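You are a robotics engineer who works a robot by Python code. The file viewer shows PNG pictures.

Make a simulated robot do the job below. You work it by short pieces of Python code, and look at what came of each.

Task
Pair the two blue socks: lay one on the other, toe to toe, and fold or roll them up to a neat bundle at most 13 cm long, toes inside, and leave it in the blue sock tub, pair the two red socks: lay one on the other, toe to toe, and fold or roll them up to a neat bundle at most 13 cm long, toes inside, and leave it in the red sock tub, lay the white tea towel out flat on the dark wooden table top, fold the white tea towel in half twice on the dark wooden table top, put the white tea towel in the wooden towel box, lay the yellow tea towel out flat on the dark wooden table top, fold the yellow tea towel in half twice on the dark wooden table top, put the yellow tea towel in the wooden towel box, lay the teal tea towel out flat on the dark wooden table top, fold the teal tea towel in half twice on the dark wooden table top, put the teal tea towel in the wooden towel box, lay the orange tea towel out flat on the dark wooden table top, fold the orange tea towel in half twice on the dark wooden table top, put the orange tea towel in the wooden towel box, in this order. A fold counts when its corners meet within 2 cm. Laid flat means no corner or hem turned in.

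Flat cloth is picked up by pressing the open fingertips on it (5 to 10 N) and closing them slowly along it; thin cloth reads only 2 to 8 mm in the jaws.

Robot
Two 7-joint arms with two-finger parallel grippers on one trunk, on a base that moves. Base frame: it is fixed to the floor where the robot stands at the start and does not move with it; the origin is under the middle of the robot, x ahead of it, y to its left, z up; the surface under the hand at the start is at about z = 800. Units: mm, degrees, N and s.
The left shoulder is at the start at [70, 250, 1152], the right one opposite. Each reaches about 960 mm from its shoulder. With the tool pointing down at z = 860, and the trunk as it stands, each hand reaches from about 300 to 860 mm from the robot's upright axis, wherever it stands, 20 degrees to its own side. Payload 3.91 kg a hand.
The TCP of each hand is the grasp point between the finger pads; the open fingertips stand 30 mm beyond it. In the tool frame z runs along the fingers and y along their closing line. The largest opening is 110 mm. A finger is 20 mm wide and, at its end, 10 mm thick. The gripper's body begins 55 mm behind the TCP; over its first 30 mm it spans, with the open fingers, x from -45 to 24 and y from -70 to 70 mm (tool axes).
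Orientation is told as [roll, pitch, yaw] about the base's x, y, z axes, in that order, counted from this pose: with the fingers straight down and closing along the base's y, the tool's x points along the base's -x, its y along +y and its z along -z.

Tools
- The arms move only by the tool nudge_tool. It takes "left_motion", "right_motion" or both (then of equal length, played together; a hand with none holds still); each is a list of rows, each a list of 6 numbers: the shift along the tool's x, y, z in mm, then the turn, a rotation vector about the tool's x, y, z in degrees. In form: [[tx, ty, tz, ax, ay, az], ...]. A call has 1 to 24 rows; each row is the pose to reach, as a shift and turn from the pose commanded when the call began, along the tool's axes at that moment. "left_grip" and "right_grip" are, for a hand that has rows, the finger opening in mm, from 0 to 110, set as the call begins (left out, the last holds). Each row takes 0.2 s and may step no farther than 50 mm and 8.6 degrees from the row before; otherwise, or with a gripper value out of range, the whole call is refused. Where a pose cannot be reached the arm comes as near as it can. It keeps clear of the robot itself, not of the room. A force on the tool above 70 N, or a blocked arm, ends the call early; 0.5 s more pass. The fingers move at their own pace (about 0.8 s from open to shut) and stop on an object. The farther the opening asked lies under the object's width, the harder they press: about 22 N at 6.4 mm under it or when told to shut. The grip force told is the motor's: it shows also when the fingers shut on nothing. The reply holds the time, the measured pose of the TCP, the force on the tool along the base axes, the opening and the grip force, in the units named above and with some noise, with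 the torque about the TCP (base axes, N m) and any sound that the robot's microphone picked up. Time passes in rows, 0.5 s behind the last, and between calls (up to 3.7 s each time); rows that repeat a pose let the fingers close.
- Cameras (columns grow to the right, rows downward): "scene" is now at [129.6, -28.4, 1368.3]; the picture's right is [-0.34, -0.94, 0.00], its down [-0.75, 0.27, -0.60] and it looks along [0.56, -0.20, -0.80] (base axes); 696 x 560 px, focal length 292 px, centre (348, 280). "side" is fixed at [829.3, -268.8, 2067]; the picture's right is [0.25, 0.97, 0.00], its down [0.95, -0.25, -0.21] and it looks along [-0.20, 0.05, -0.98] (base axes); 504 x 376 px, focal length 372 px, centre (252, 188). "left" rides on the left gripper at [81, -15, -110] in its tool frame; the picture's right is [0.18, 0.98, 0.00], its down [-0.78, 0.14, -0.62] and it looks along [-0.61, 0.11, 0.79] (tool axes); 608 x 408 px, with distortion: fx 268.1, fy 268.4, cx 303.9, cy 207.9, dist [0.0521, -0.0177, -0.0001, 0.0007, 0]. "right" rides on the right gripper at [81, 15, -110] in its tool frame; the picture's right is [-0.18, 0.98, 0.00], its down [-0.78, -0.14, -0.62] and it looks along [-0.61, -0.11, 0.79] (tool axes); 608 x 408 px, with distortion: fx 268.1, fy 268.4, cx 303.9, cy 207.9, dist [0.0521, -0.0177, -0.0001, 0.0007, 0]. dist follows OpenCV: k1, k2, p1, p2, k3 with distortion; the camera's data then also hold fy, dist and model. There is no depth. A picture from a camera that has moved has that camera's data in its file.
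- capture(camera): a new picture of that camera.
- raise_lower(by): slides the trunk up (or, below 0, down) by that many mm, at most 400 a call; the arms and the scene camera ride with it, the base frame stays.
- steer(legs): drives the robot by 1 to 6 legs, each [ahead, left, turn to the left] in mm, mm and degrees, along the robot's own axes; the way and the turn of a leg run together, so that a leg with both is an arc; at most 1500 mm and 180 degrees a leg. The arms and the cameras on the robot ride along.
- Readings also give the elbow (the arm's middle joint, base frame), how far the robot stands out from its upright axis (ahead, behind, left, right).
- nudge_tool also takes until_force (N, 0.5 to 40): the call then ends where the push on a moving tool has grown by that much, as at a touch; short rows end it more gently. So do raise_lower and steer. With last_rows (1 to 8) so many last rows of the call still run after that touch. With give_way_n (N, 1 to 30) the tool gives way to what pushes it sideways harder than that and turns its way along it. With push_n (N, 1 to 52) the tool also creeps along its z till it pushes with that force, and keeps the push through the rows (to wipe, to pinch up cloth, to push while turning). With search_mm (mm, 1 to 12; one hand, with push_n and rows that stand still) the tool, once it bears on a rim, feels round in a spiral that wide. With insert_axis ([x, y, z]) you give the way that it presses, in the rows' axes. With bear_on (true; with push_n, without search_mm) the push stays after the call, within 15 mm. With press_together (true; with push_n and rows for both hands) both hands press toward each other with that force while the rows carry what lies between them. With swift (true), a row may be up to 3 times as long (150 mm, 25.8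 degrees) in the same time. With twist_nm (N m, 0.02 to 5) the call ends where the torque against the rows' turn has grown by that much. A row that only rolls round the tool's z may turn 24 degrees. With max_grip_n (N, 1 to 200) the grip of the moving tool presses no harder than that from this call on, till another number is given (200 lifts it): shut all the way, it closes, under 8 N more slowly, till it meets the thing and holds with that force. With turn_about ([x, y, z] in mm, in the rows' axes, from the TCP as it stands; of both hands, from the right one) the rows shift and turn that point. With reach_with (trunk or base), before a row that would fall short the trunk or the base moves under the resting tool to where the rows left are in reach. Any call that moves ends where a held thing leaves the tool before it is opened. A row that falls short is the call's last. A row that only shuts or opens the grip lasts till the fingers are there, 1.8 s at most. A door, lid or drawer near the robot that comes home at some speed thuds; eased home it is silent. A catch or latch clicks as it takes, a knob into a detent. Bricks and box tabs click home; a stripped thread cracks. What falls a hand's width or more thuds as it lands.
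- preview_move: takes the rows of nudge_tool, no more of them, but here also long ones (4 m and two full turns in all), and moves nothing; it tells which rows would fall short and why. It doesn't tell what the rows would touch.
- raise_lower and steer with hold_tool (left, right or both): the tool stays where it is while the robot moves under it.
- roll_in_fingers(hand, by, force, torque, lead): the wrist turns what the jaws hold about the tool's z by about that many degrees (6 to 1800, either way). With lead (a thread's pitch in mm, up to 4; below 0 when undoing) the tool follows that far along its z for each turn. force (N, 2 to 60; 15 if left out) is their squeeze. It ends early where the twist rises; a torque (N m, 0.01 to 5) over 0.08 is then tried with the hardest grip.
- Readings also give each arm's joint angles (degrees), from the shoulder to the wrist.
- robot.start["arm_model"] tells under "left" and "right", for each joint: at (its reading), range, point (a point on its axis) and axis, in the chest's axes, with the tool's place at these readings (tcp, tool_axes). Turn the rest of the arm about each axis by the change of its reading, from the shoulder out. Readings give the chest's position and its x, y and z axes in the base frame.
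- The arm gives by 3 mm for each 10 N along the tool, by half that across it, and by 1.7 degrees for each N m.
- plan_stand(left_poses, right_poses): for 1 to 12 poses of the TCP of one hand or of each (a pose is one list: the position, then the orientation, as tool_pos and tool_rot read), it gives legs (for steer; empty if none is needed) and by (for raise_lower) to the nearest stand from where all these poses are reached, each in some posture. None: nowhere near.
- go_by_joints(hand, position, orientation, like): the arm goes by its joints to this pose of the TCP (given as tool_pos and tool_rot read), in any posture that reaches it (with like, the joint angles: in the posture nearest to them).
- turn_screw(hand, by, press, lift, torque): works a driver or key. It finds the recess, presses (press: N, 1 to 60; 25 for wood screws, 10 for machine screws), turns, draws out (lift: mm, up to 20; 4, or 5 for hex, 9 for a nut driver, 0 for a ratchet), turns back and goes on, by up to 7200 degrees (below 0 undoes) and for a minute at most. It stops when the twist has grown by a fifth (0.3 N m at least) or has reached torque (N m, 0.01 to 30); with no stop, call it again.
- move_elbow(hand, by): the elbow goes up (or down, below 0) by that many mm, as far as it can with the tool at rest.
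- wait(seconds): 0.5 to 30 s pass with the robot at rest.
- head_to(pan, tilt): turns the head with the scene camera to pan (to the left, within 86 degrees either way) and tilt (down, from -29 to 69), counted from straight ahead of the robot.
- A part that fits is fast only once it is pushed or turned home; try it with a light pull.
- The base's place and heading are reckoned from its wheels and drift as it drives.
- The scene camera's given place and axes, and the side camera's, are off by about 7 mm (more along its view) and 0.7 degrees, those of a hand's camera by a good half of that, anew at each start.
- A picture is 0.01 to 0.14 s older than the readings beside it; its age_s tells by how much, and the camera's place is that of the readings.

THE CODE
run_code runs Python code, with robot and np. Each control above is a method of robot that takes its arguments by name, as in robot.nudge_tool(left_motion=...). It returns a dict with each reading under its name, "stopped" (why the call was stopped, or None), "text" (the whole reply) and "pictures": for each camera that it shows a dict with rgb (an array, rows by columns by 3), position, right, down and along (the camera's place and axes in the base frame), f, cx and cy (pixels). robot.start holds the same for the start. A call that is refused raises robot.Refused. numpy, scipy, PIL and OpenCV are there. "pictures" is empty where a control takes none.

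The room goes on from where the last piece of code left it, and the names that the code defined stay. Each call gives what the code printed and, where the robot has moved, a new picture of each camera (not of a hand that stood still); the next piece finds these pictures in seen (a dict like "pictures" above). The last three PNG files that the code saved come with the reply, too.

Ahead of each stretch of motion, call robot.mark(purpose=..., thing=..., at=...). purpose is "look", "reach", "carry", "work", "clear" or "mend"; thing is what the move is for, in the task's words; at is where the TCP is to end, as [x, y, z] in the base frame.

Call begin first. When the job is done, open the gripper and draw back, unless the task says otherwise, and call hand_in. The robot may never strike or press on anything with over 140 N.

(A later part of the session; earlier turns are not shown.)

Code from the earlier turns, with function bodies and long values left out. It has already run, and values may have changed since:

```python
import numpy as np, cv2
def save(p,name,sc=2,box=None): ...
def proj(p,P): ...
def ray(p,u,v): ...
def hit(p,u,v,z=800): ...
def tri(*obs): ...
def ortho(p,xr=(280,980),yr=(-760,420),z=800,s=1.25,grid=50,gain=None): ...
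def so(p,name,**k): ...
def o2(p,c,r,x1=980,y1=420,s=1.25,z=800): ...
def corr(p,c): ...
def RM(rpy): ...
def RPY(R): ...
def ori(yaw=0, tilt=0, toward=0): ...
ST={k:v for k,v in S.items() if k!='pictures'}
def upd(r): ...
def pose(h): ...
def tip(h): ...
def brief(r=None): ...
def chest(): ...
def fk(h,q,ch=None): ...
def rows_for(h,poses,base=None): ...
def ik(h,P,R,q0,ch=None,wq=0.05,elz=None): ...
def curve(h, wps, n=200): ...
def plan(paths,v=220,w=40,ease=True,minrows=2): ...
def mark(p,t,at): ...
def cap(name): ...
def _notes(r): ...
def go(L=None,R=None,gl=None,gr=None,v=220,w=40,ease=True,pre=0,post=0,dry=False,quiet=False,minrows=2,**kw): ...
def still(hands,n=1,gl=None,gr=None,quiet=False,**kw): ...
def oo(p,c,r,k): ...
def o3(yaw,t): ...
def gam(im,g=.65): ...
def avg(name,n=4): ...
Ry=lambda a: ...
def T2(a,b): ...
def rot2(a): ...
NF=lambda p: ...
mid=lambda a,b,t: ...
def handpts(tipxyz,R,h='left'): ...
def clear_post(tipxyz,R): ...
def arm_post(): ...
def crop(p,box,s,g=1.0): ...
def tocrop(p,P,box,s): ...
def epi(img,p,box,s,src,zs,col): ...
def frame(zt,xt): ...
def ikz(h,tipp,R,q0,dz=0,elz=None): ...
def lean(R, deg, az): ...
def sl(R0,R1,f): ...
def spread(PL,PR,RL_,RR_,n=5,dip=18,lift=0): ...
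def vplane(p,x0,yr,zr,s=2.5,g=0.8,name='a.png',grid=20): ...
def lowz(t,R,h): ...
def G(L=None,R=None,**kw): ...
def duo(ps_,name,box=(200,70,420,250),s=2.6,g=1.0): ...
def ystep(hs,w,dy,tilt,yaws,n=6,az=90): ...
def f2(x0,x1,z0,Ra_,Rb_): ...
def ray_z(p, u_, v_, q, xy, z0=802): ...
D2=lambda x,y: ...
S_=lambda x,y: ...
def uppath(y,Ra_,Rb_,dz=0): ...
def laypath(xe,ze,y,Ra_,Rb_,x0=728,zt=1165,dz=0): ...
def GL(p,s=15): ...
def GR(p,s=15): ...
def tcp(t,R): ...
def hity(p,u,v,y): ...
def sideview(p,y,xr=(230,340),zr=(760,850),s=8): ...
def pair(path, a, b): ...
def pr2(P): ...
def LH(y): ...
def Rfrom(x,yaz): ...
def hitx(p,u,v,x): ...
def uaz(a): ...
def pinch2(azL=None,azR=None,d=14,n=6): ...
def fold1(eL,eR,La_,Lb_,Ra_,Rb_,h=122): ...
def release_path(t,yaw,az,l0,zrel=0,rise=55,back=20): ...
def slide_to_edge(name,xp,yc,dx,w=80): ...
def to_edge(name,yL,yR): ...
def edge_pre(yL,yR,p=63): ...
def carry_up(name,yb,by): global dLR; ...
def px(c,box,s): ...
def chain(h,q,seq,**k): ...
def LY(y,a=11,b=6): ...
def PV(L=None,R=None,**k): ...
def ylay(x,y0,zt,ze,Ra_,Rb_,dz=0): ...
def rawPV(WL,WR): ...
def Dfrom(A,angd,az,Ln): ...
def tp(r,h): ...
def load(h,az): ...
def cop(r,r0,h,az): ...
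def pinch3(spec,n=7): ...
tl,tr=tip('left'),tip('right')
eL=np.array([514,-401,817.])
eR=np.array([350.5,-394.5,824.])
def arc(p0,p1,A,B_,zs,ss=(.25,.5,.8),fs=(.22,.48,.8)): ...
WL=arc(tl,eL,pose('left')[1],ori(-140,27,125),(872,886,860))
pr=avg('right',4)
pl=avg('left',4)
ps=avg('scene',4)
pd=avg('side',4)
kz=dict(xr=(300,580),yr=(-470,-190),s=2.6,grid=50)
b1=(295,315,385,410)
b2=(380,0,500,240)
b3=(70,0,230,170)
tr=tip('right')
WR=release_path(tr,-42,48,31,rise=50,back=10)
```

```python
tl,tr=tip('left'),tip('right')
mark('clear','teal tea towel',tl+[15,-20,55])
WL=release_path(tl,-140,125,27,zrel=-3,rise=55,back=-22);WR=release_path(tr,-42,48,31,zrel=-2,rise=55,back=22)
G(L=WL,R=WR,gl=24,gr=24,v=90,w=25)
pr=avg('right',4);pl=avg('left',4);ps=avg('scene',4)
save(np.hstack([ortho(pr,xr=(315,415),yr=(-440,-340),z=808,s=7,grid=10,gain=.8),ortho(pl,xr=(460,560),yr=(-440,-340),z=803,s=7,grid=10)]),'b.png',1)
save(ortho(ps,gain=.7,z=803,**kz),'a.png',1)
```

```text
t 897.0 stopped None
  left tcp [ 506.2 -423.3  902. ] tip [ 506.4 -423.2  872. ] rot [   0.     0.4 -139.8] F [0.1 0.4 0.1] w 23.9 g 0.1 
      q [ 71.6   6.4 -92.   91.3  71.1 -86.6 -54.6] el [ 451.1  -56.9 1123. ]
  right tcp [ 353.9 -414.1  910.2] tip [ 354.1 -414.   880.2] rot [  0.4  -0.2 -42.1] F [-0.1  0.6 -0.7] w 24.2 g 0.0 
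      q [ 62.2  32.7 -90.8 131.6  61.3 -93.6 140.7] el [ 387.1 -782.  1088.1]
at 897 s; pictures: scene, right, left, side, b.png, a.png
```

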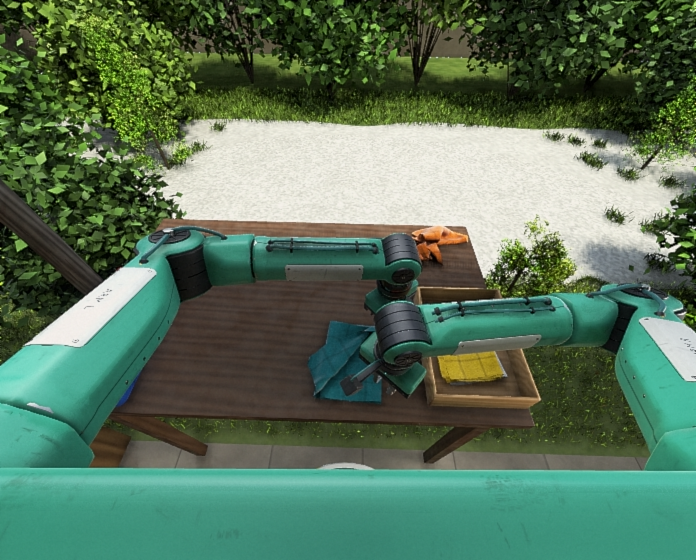

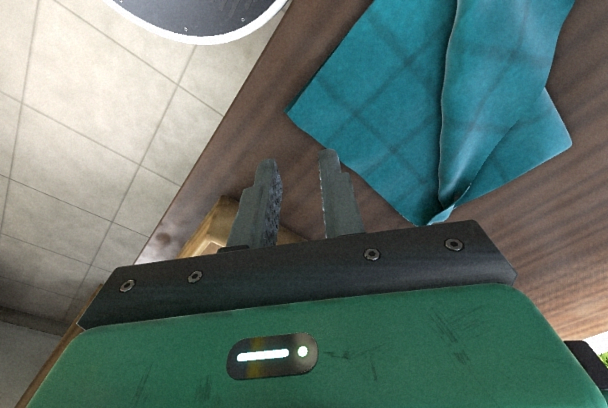

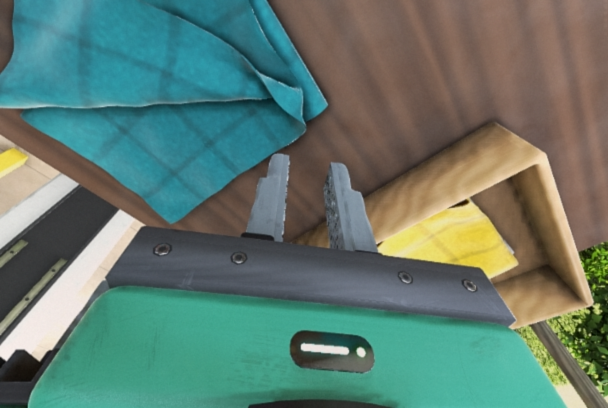

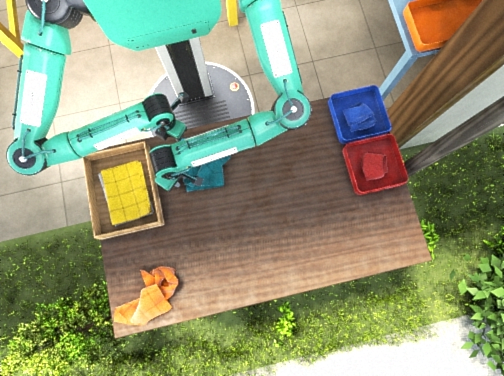

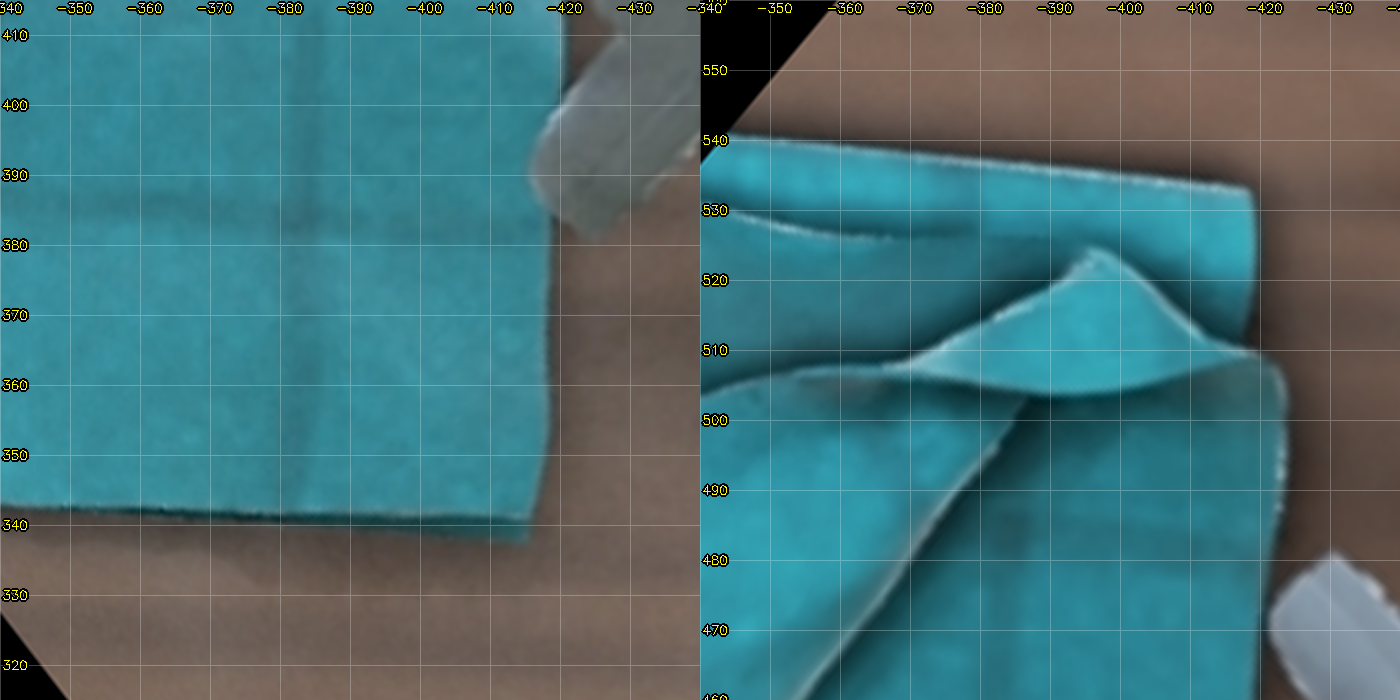

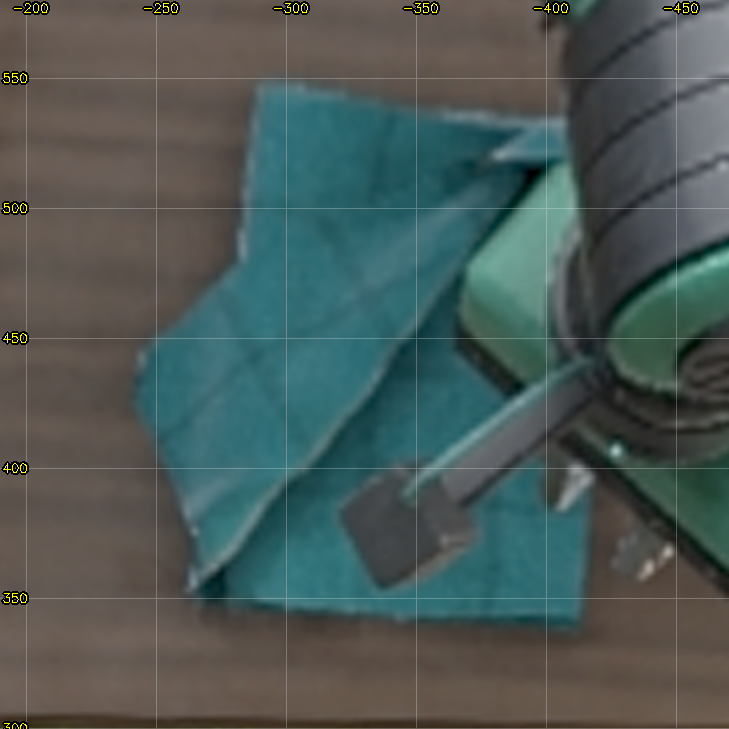

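```python
pD=np.array([433,-254,846.])
mark('reach','teal tea towel',(433,-254,803))
WL=[((490,-350,885),ori(-100)),((455,-280,872),ori(-55)),(pD,ori(-12,2,258))]
WR=[((385,-500,915),ori(0)),((420,-580,925),lean(ori(45,6,90),10,0)),((440,-615,922),GR(22))]
print(PV(L=WL,R=WR,v=200,w=42))
G(L=WL,R=WR,gl=30,gr=62,v=200,w=42)
pl=avg('left',4)
save(np.hstack([ortho(pl,xr=(390,490),yr=(-310,-210),z=799.5,s=7,grid=10),crop(pl,(230,60,400,230),700/170,.8)]),'a.png',1)
```

```text
every row is in reach
t 901.7 stopped None
  left tcp [ 433.1 -251.9  876. ] tip [ 432.8 -252.9  846. ] rot [ -1.9   0.1 -12.2] F [0.2 0.2 0.4] w 29.9 g 0.0 
      q [ 53.4  32.6 -79.1 117.7  59.1 -93.2  68. ] el [ 351.   116.1 1045.1]
  right tcp [ 428.9 -622.9  948.2] tip [ 439.7 -615.2  921.3] rot [-22.5 -13.8  95.4] F [-0.1  0.3 -0.1] w 62.4 g 0.0 
      q [ 72.7  79.4 -98.1 137.2  54.6 -52.6 -25. ] el [ 170.  -974.1 1218.9]
at 902 s; pictures: scene, right, left, side, a.png
```

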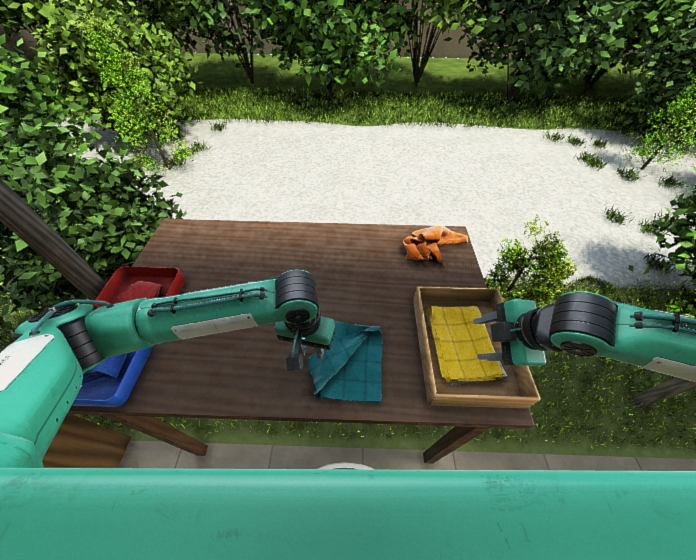

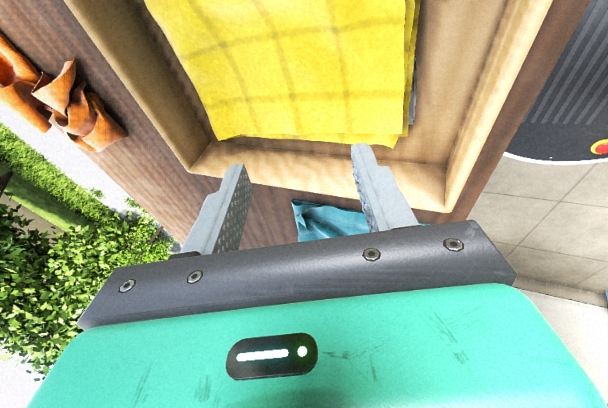

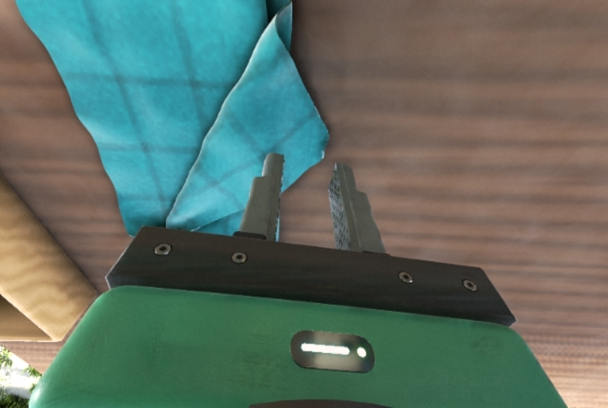

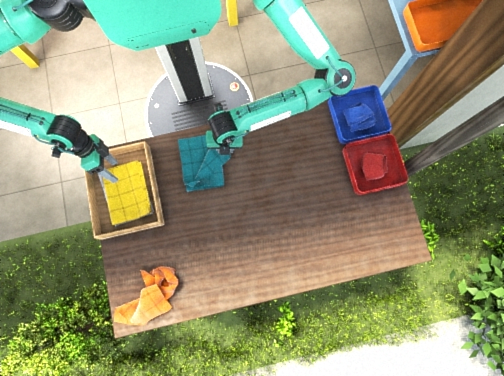

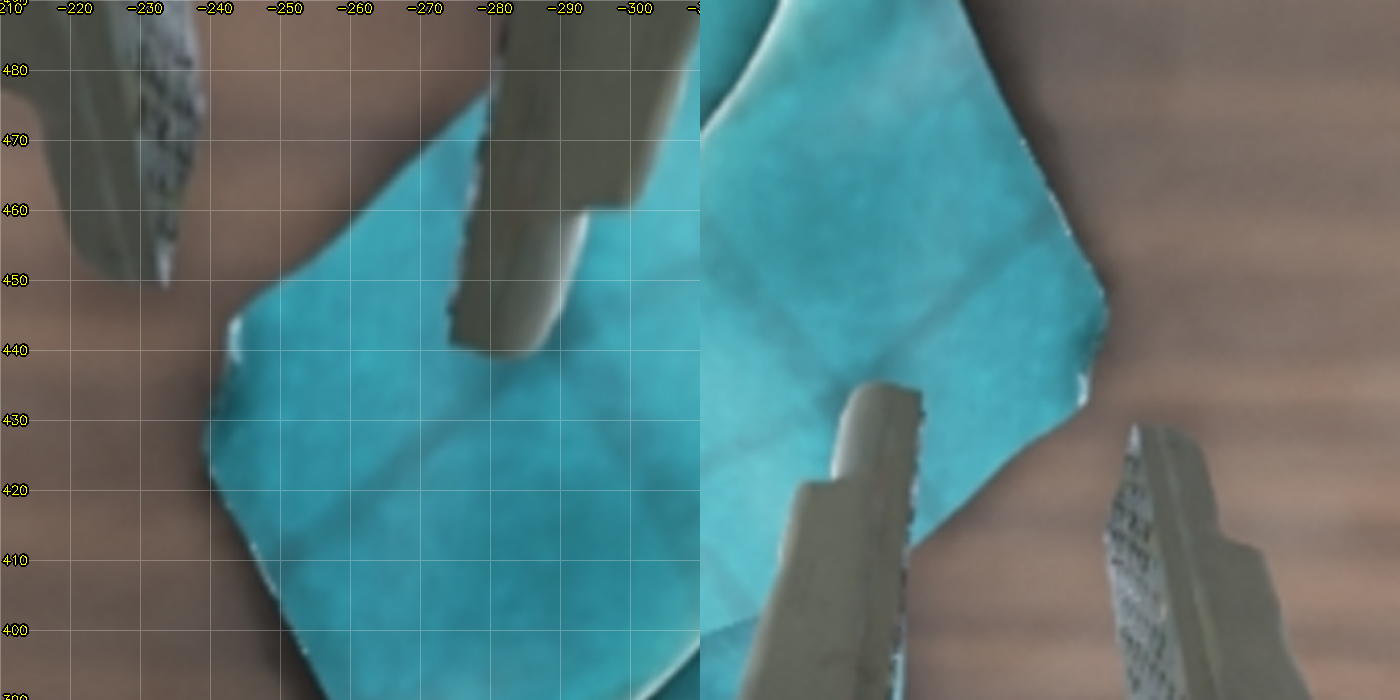

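```python
G(L=[((432.8,-243.6,803),ori(-10,2.3,260))],v=100,quiet=True)
still(['left'],3,push_n=5,quiet=True);print(tip('left'),ST['left_wrist_force'])
pinch3({'left':(260,[.5,1,1.5,1.5,1.5],[6,10,13,13.5,13.5])},n=5)
pl=avg('left',4)
save(crop(pl,(230,60,400,230),5,.8),'a.png',1)
```

```text
[ 432.5 -244.3  799.3] [0.3, 0.0, 2.5]
t 905.3 stopped None
  left tcp [ 430.9 -254.7  829.3] tip [ 430.5 -256.8  799.4] rot [ -4.   0. -10.] F [-0.1  2.1  5.6] w 2.6 g 22.4 
      q [ 48.9  32.8 -80.3 114.1  54.8 -87.5  67.3] el [ 334.1  116.8 1024. ]
  right tcp [ 428.7 -622.7  948.3] tip [ 439.5 -615.   921.4] rot [-22.5 -13.8  95.4] F [-0.2  0.5  0. ] w 62.4 g 0.2 
      q [ 72.7  79.3 -98.1 137.1  54.7 -52.6 -25. ] el [ 170.  -974.1 1218.9]
at 905 s; pictures: scene, left, side, a.png
```

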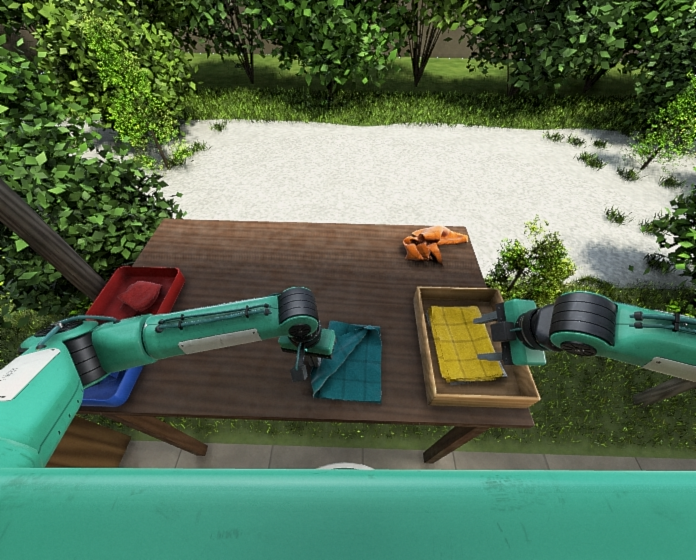

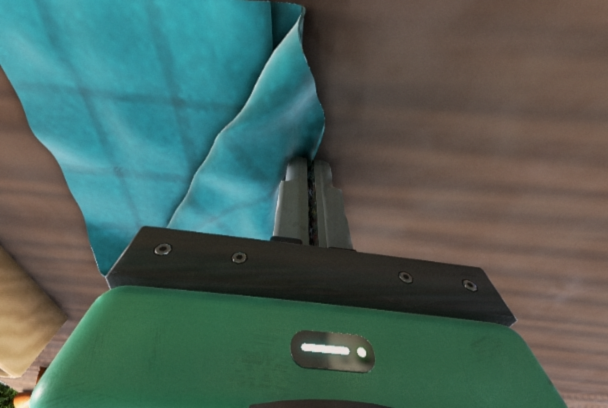

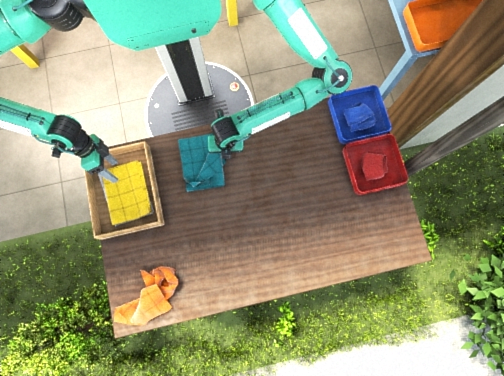

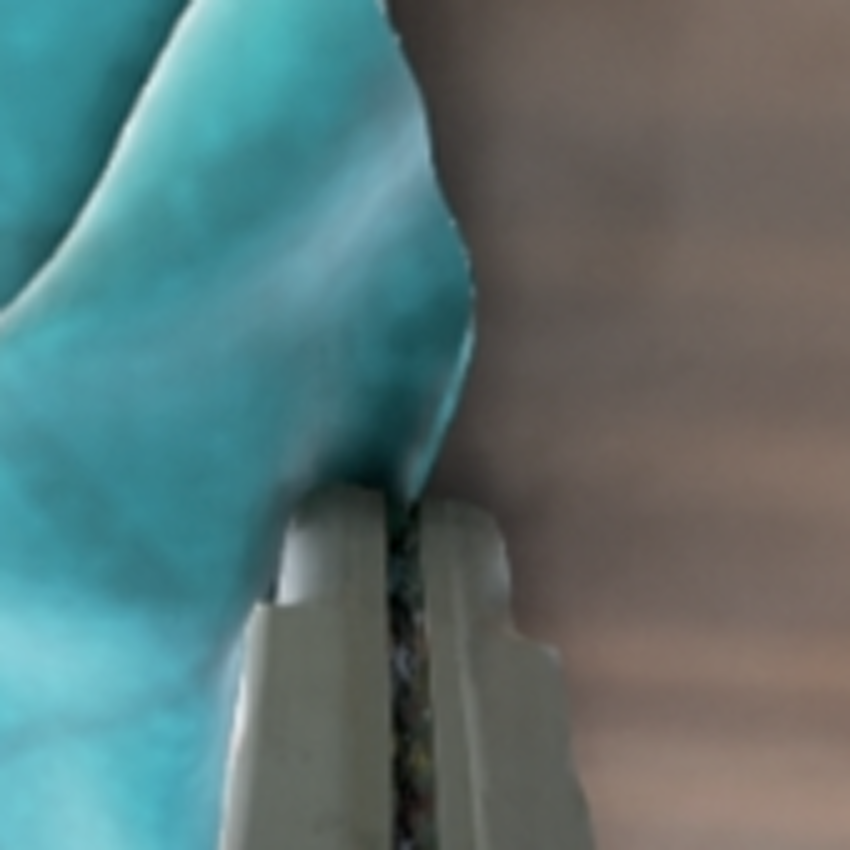

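```python
A0=pose('left')[1];B0=ori(-42,30,48)
WL=[((416,-275,846),sl(A0,B0,.2)),((393,-325,868),sl(A0,B0,.5)),((367,-373,848),sl(A0,B0,.82)),((356,-394.5,819),B0)]
mark('work','teal tea towel',WL[-1][0])
G(L=WL,v=130,w=35,max_grip_n=200)
pl=avg('left',4);pr=avg('right',4);ps=avg('scene',4);pd=avg('side',4)
save(np.hstack([ortho(pl,xr=(315,415),yr=(-430,-330),z=801,s=7,grid=10,gain=.8),ortho(pl,xr=(310,560),yr=(-470,-220),z=803,s=2.8,grid=50,gain=.8)]),'b.png',1)
save(np.hstack([ortho(ps,gain=.7,z=803,**kz),ortho(pd,z=803,**kz)]),'a.png',1)
```

```text
t 907.6 stopped None
  left tcp [ 346.1 -407.1  842.9] tip [ 356.1 -396.   816.9] rot [ 29.9   0.  -41.8] F [ 0.9  0.2 -0.4] w 2.6 g 22.6 
      q [  73.2   -9.6 -116.7  104.6   61.4 -101.8   79.7] el [ 444.9 -165.9 1129.1]
  right tcp [ 429.  -622.7  948.4] tip [ 439.8 -615.   921.5] rot [-22.5 -13.8  95.4] F [0.1 0.4 0.1] w 62.4 g 0.1 
      q [ 72.7  79.1 -98.1 137.2  54.5 -52.9 -24.7] el [ 170.9 -974.  1219. ]
at 908 s; pictures: scene, left, side, b.png, a.png
```

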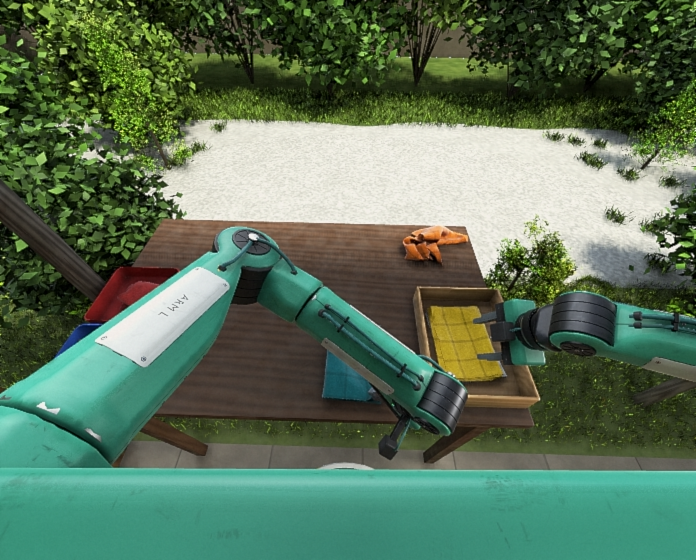

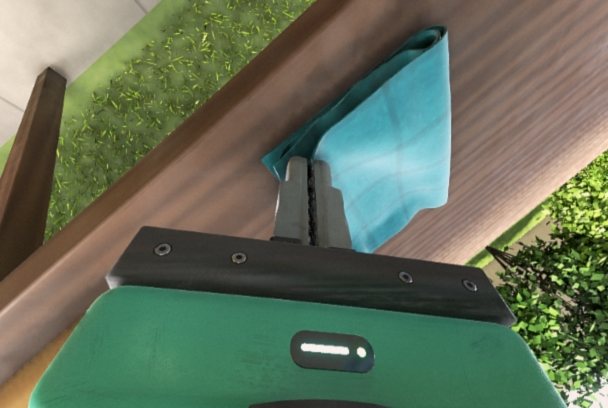

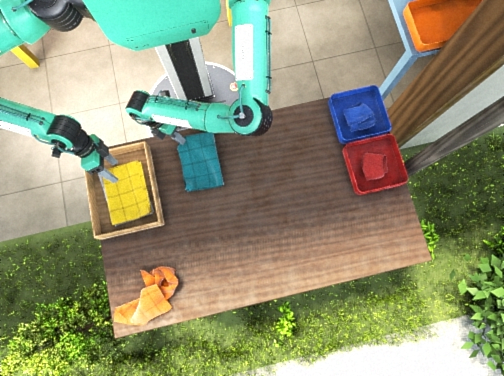

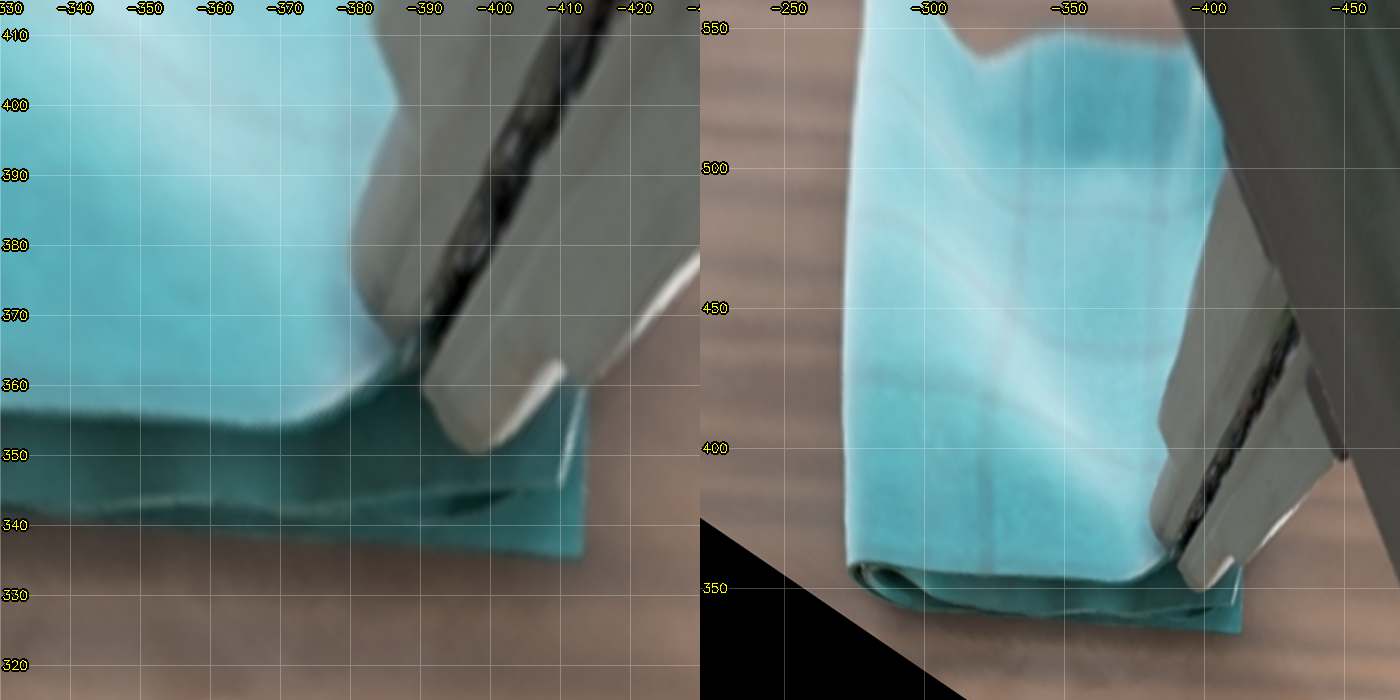

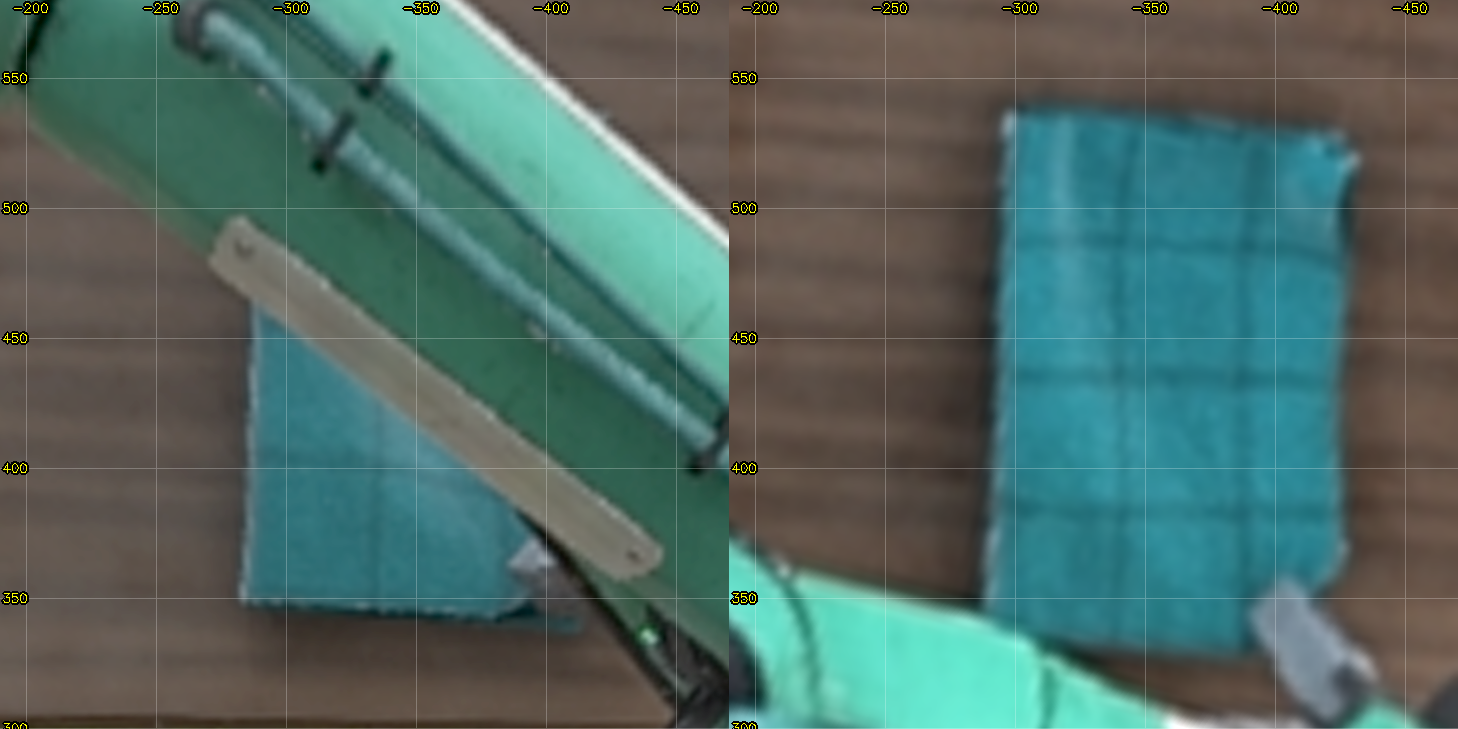

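```python
tl=tip('left')
mark('clear','teal tea towel',tl+[5,-20,55])
WL=release_path(tl,-42,48,30,zrel=-1,rise=55,back=22)
G(L=WL,gl=24,v=90,w=25)
pl=avg('left',4);pr=avg('right',4);ps=avg('scene',4);pd=avg('side',4)
save(np.hstack([ortho(pl,xr=(315,415),yr=(-440,-340),z=802,s=7,grid=10,gain=.8),ortho(pl,xr=(470,570),yr=(-450,-350),z=803,s=7,grid=10,gain=.8)]),'b.png',1)
save(np.hstack([ortho(ps,gain=.7,z=803,**kz),ortho(pd,z=803,**kz)]),'a.png',1)
save(crop(pr,(270,180,390,260),9,.8),'c.png',1)
```

```text
t 910.4 stopped None
  left tcp [ 361.2 -414.8  902.5] tip [ 361.3 -414.8  872.5] rot [  0.1  -0.1 -41.8] F [0.2 0.2 0.3] w 23.4 g 0.1 
      q [  74.4    6.1 -101.5  112.6   70.2  -84.2   66.7] el [ 455.9  -59.  1138. ]
  right tcp [ 428.9 -622.9  948.3] tip [ 439.7 -615.2  921.4] rot [-22.5 -13.8  95.4] F [-0.1  0.4 -0.1] w 62.4 g 0.1 
      q [ 72.7  79.3 -98.1 137.3  54.6 -52.8 -24.8] el [ 170.  -974.  1218.9]
at 910 s; pictures: scene, left, side, b.png, a.png, c.png
```

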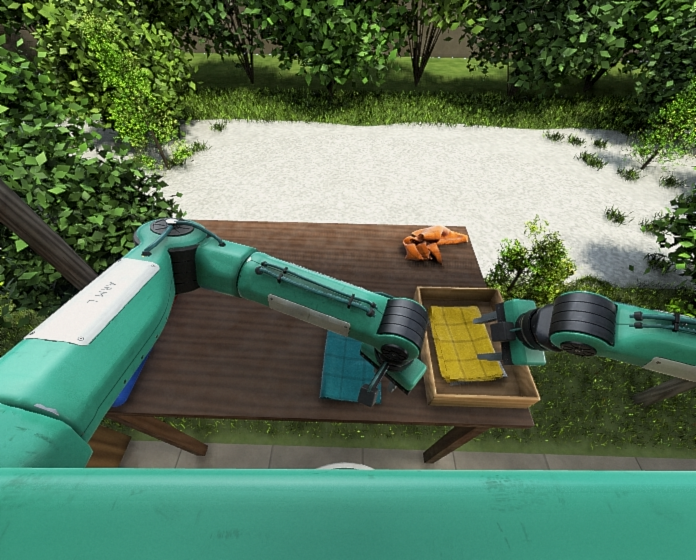

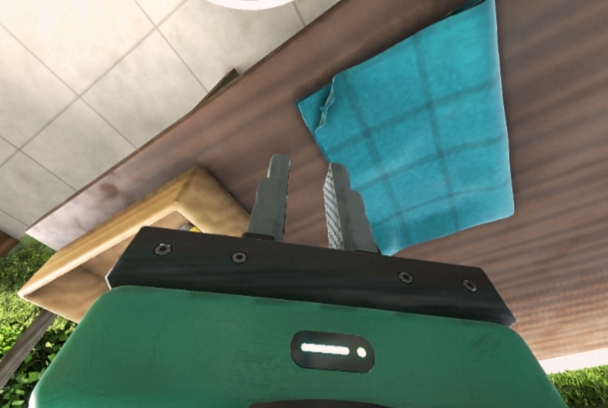

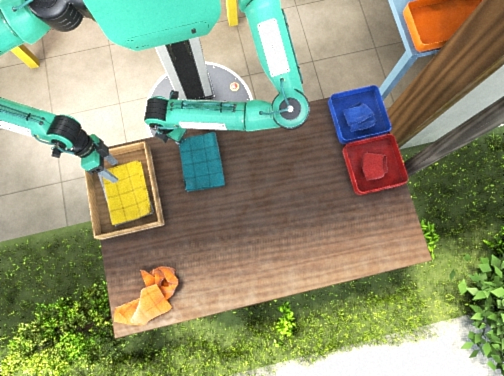

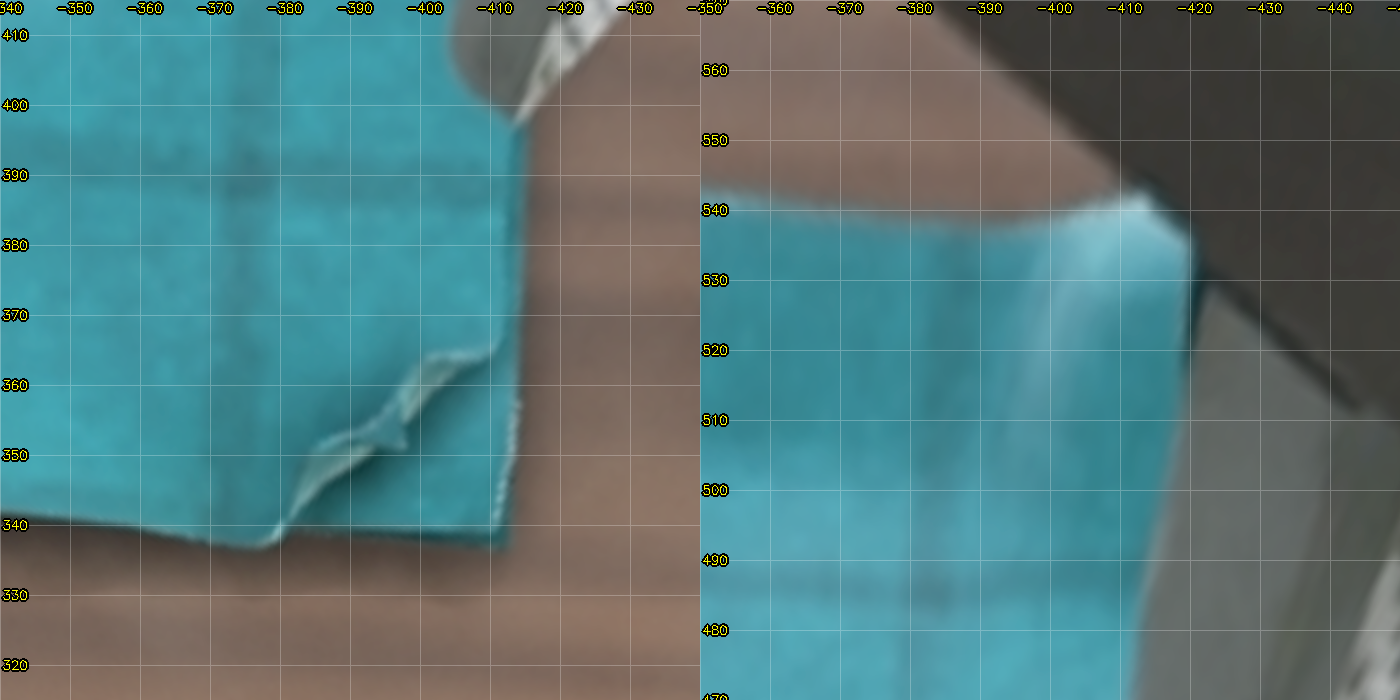

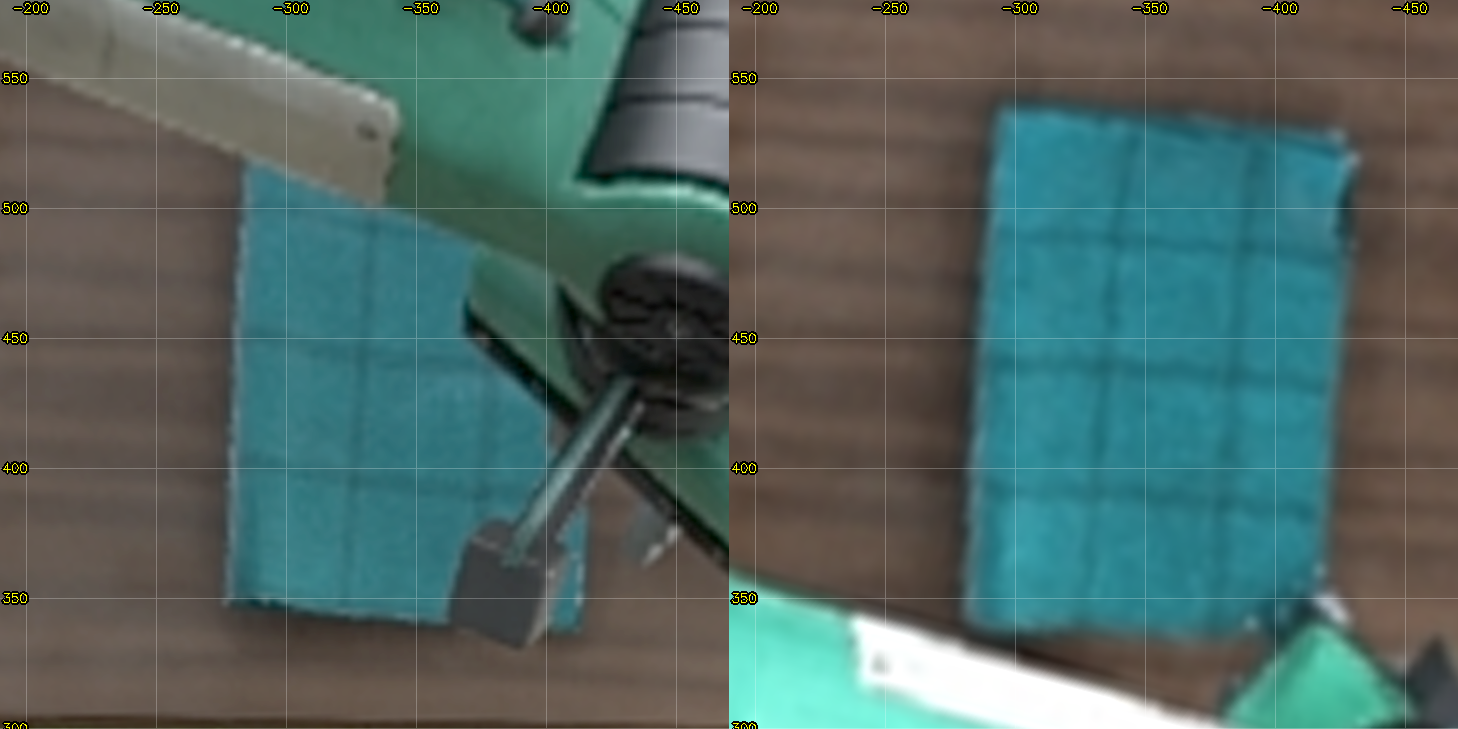

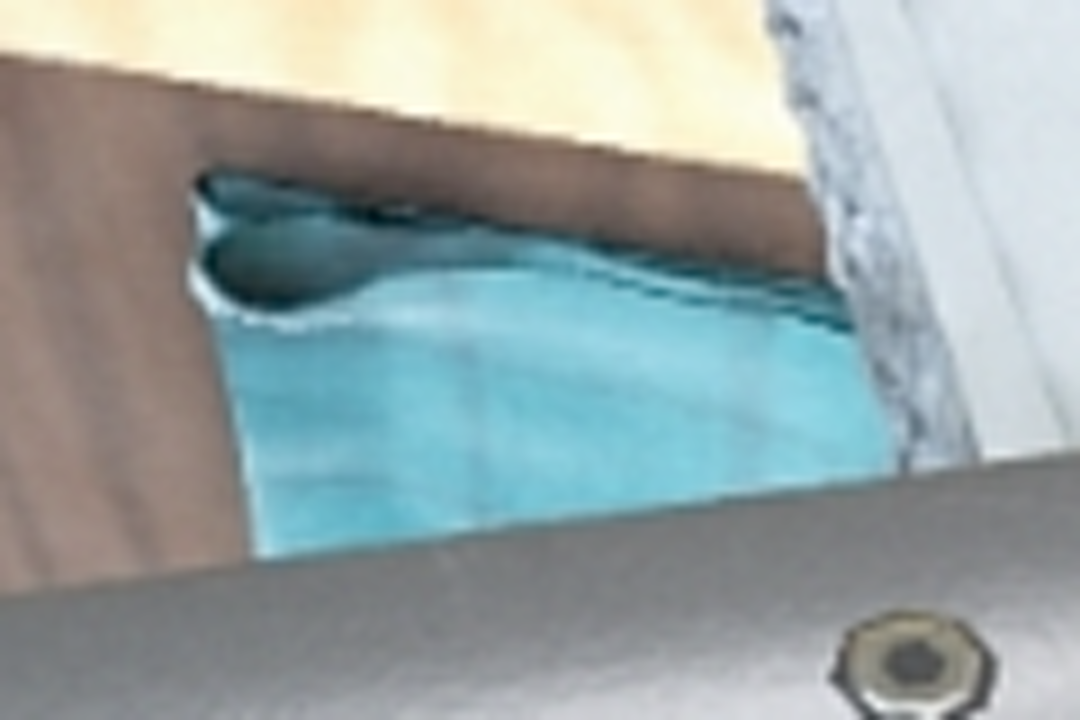

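```python
mark('work','teal tea towel',(344,-403,804))
G(L=[((370,-388,838),ori(-42)),((371,-376,812),ori(-42)),((360,-386,807.2),ori(-42)),((343.5,-404,806),ori(-42))],gl=0,v=90,quiet=True)
still(['left'],4,push_n=6)
mark('clear','teal tea towel',(362,-385,856))
G(L=[((343.5,-404,826),ori(-41)),((362,-388,858),ori(-28))],gl=80,v=150,quiet=True)
pl=avg('left',4)
save(np.hstack([ortho(pl,xr=(315,415),yr=(-440,-340),z=802,s=7,grid=10,gain=.8),ortho(pl,xr=(310,560),yr=(-470,-220),z=803,s=2.8,grid=50,gain=.8)]),'b.png',1)
```

```text
t 913.2 stopped None
  left tcp [ 342.8 -403.9  833.1] tip [ 342.8 -403.8  803.1] rot [  0.1   0.1 -42.2] F [0.4 0.3 5.2] w 0.0 g 17.6 
      q [  68.4    6.8 -107.6  110.5   62.3  -80.1   66.8] el [ 440.8  -53.9 1097.8]
  right tcp [ 428.8 -623.   948.2] tip [ 439.6 -615.3  921.3] rot [-22.5 -13.8  95.4] F [ 0.1  0.5 -0.1] w 62.4 g 0.1 
      q [ 72.6  79.2 -98.2 137.1  54.4 -52.7 -24.8] el [ 170.9 -974.  1220.1]
at 914 s; pictures: scene, left, side, b.png
```

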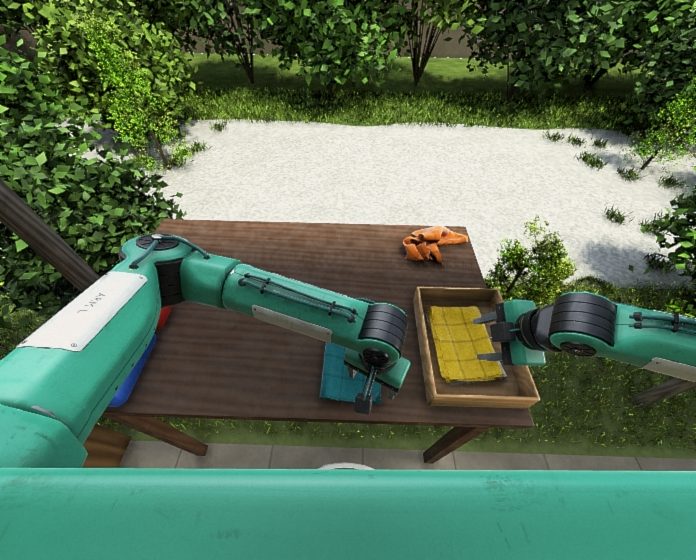

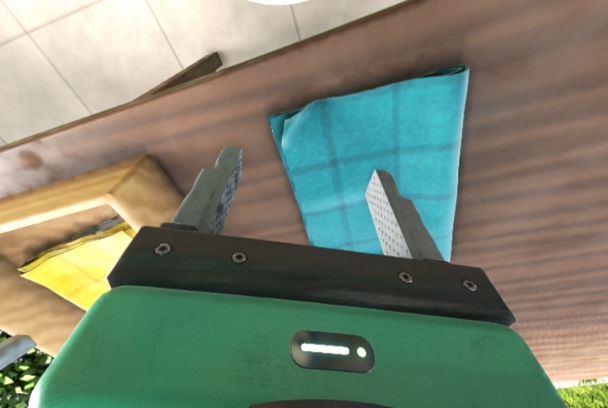

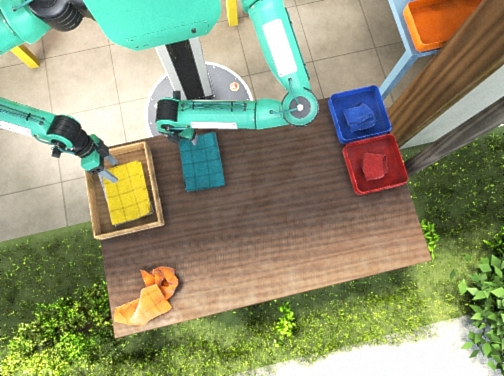

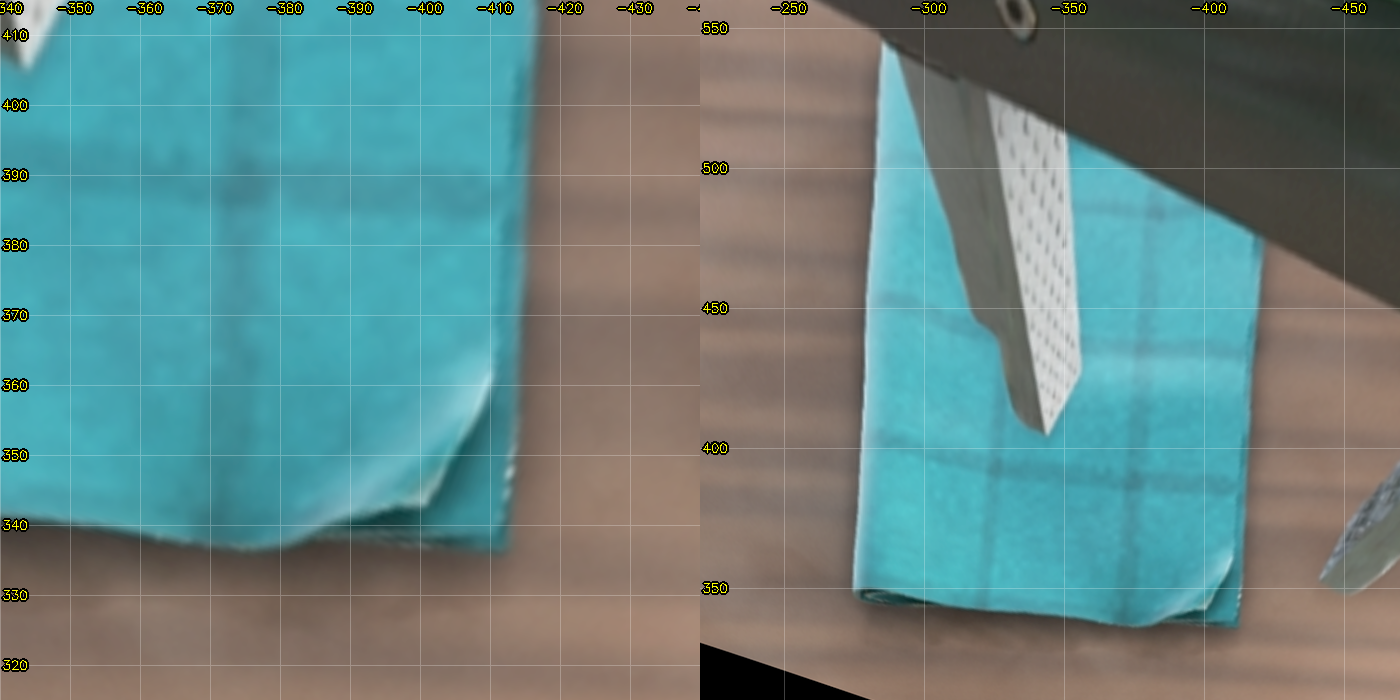

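```python
pl0=pl
mark('reach','teal tea towel',(378,-345,805))
G(L=[((378,-345,843),ori(-3))],v=120,w=35,quiet=True)
pl=avg('left',4);ps=avg('scene',4)
b0=(255,95,325,155)
u_,v_=proj(pl,(341,-402,806));b1=(int(u_)-35,int(v_)-30,int(u_)+35,int(v_)+30);print(b1)
save(np.hstack([crop(pl0,b0,10,.8),crop(pl,b1,10,.8)]),'a.png',1)
save(crop(ps,(345,375,400,415),14,.65),'b.png',1)
print(pl0['position'],pl['position'])
```

```text
(190, 54, 260, 114)
[ 279.6 -365.6 1000.7] [ 292.  -359.1  987.8]
at 916 s; pictures: scene, left, side, a.png, b.png
```

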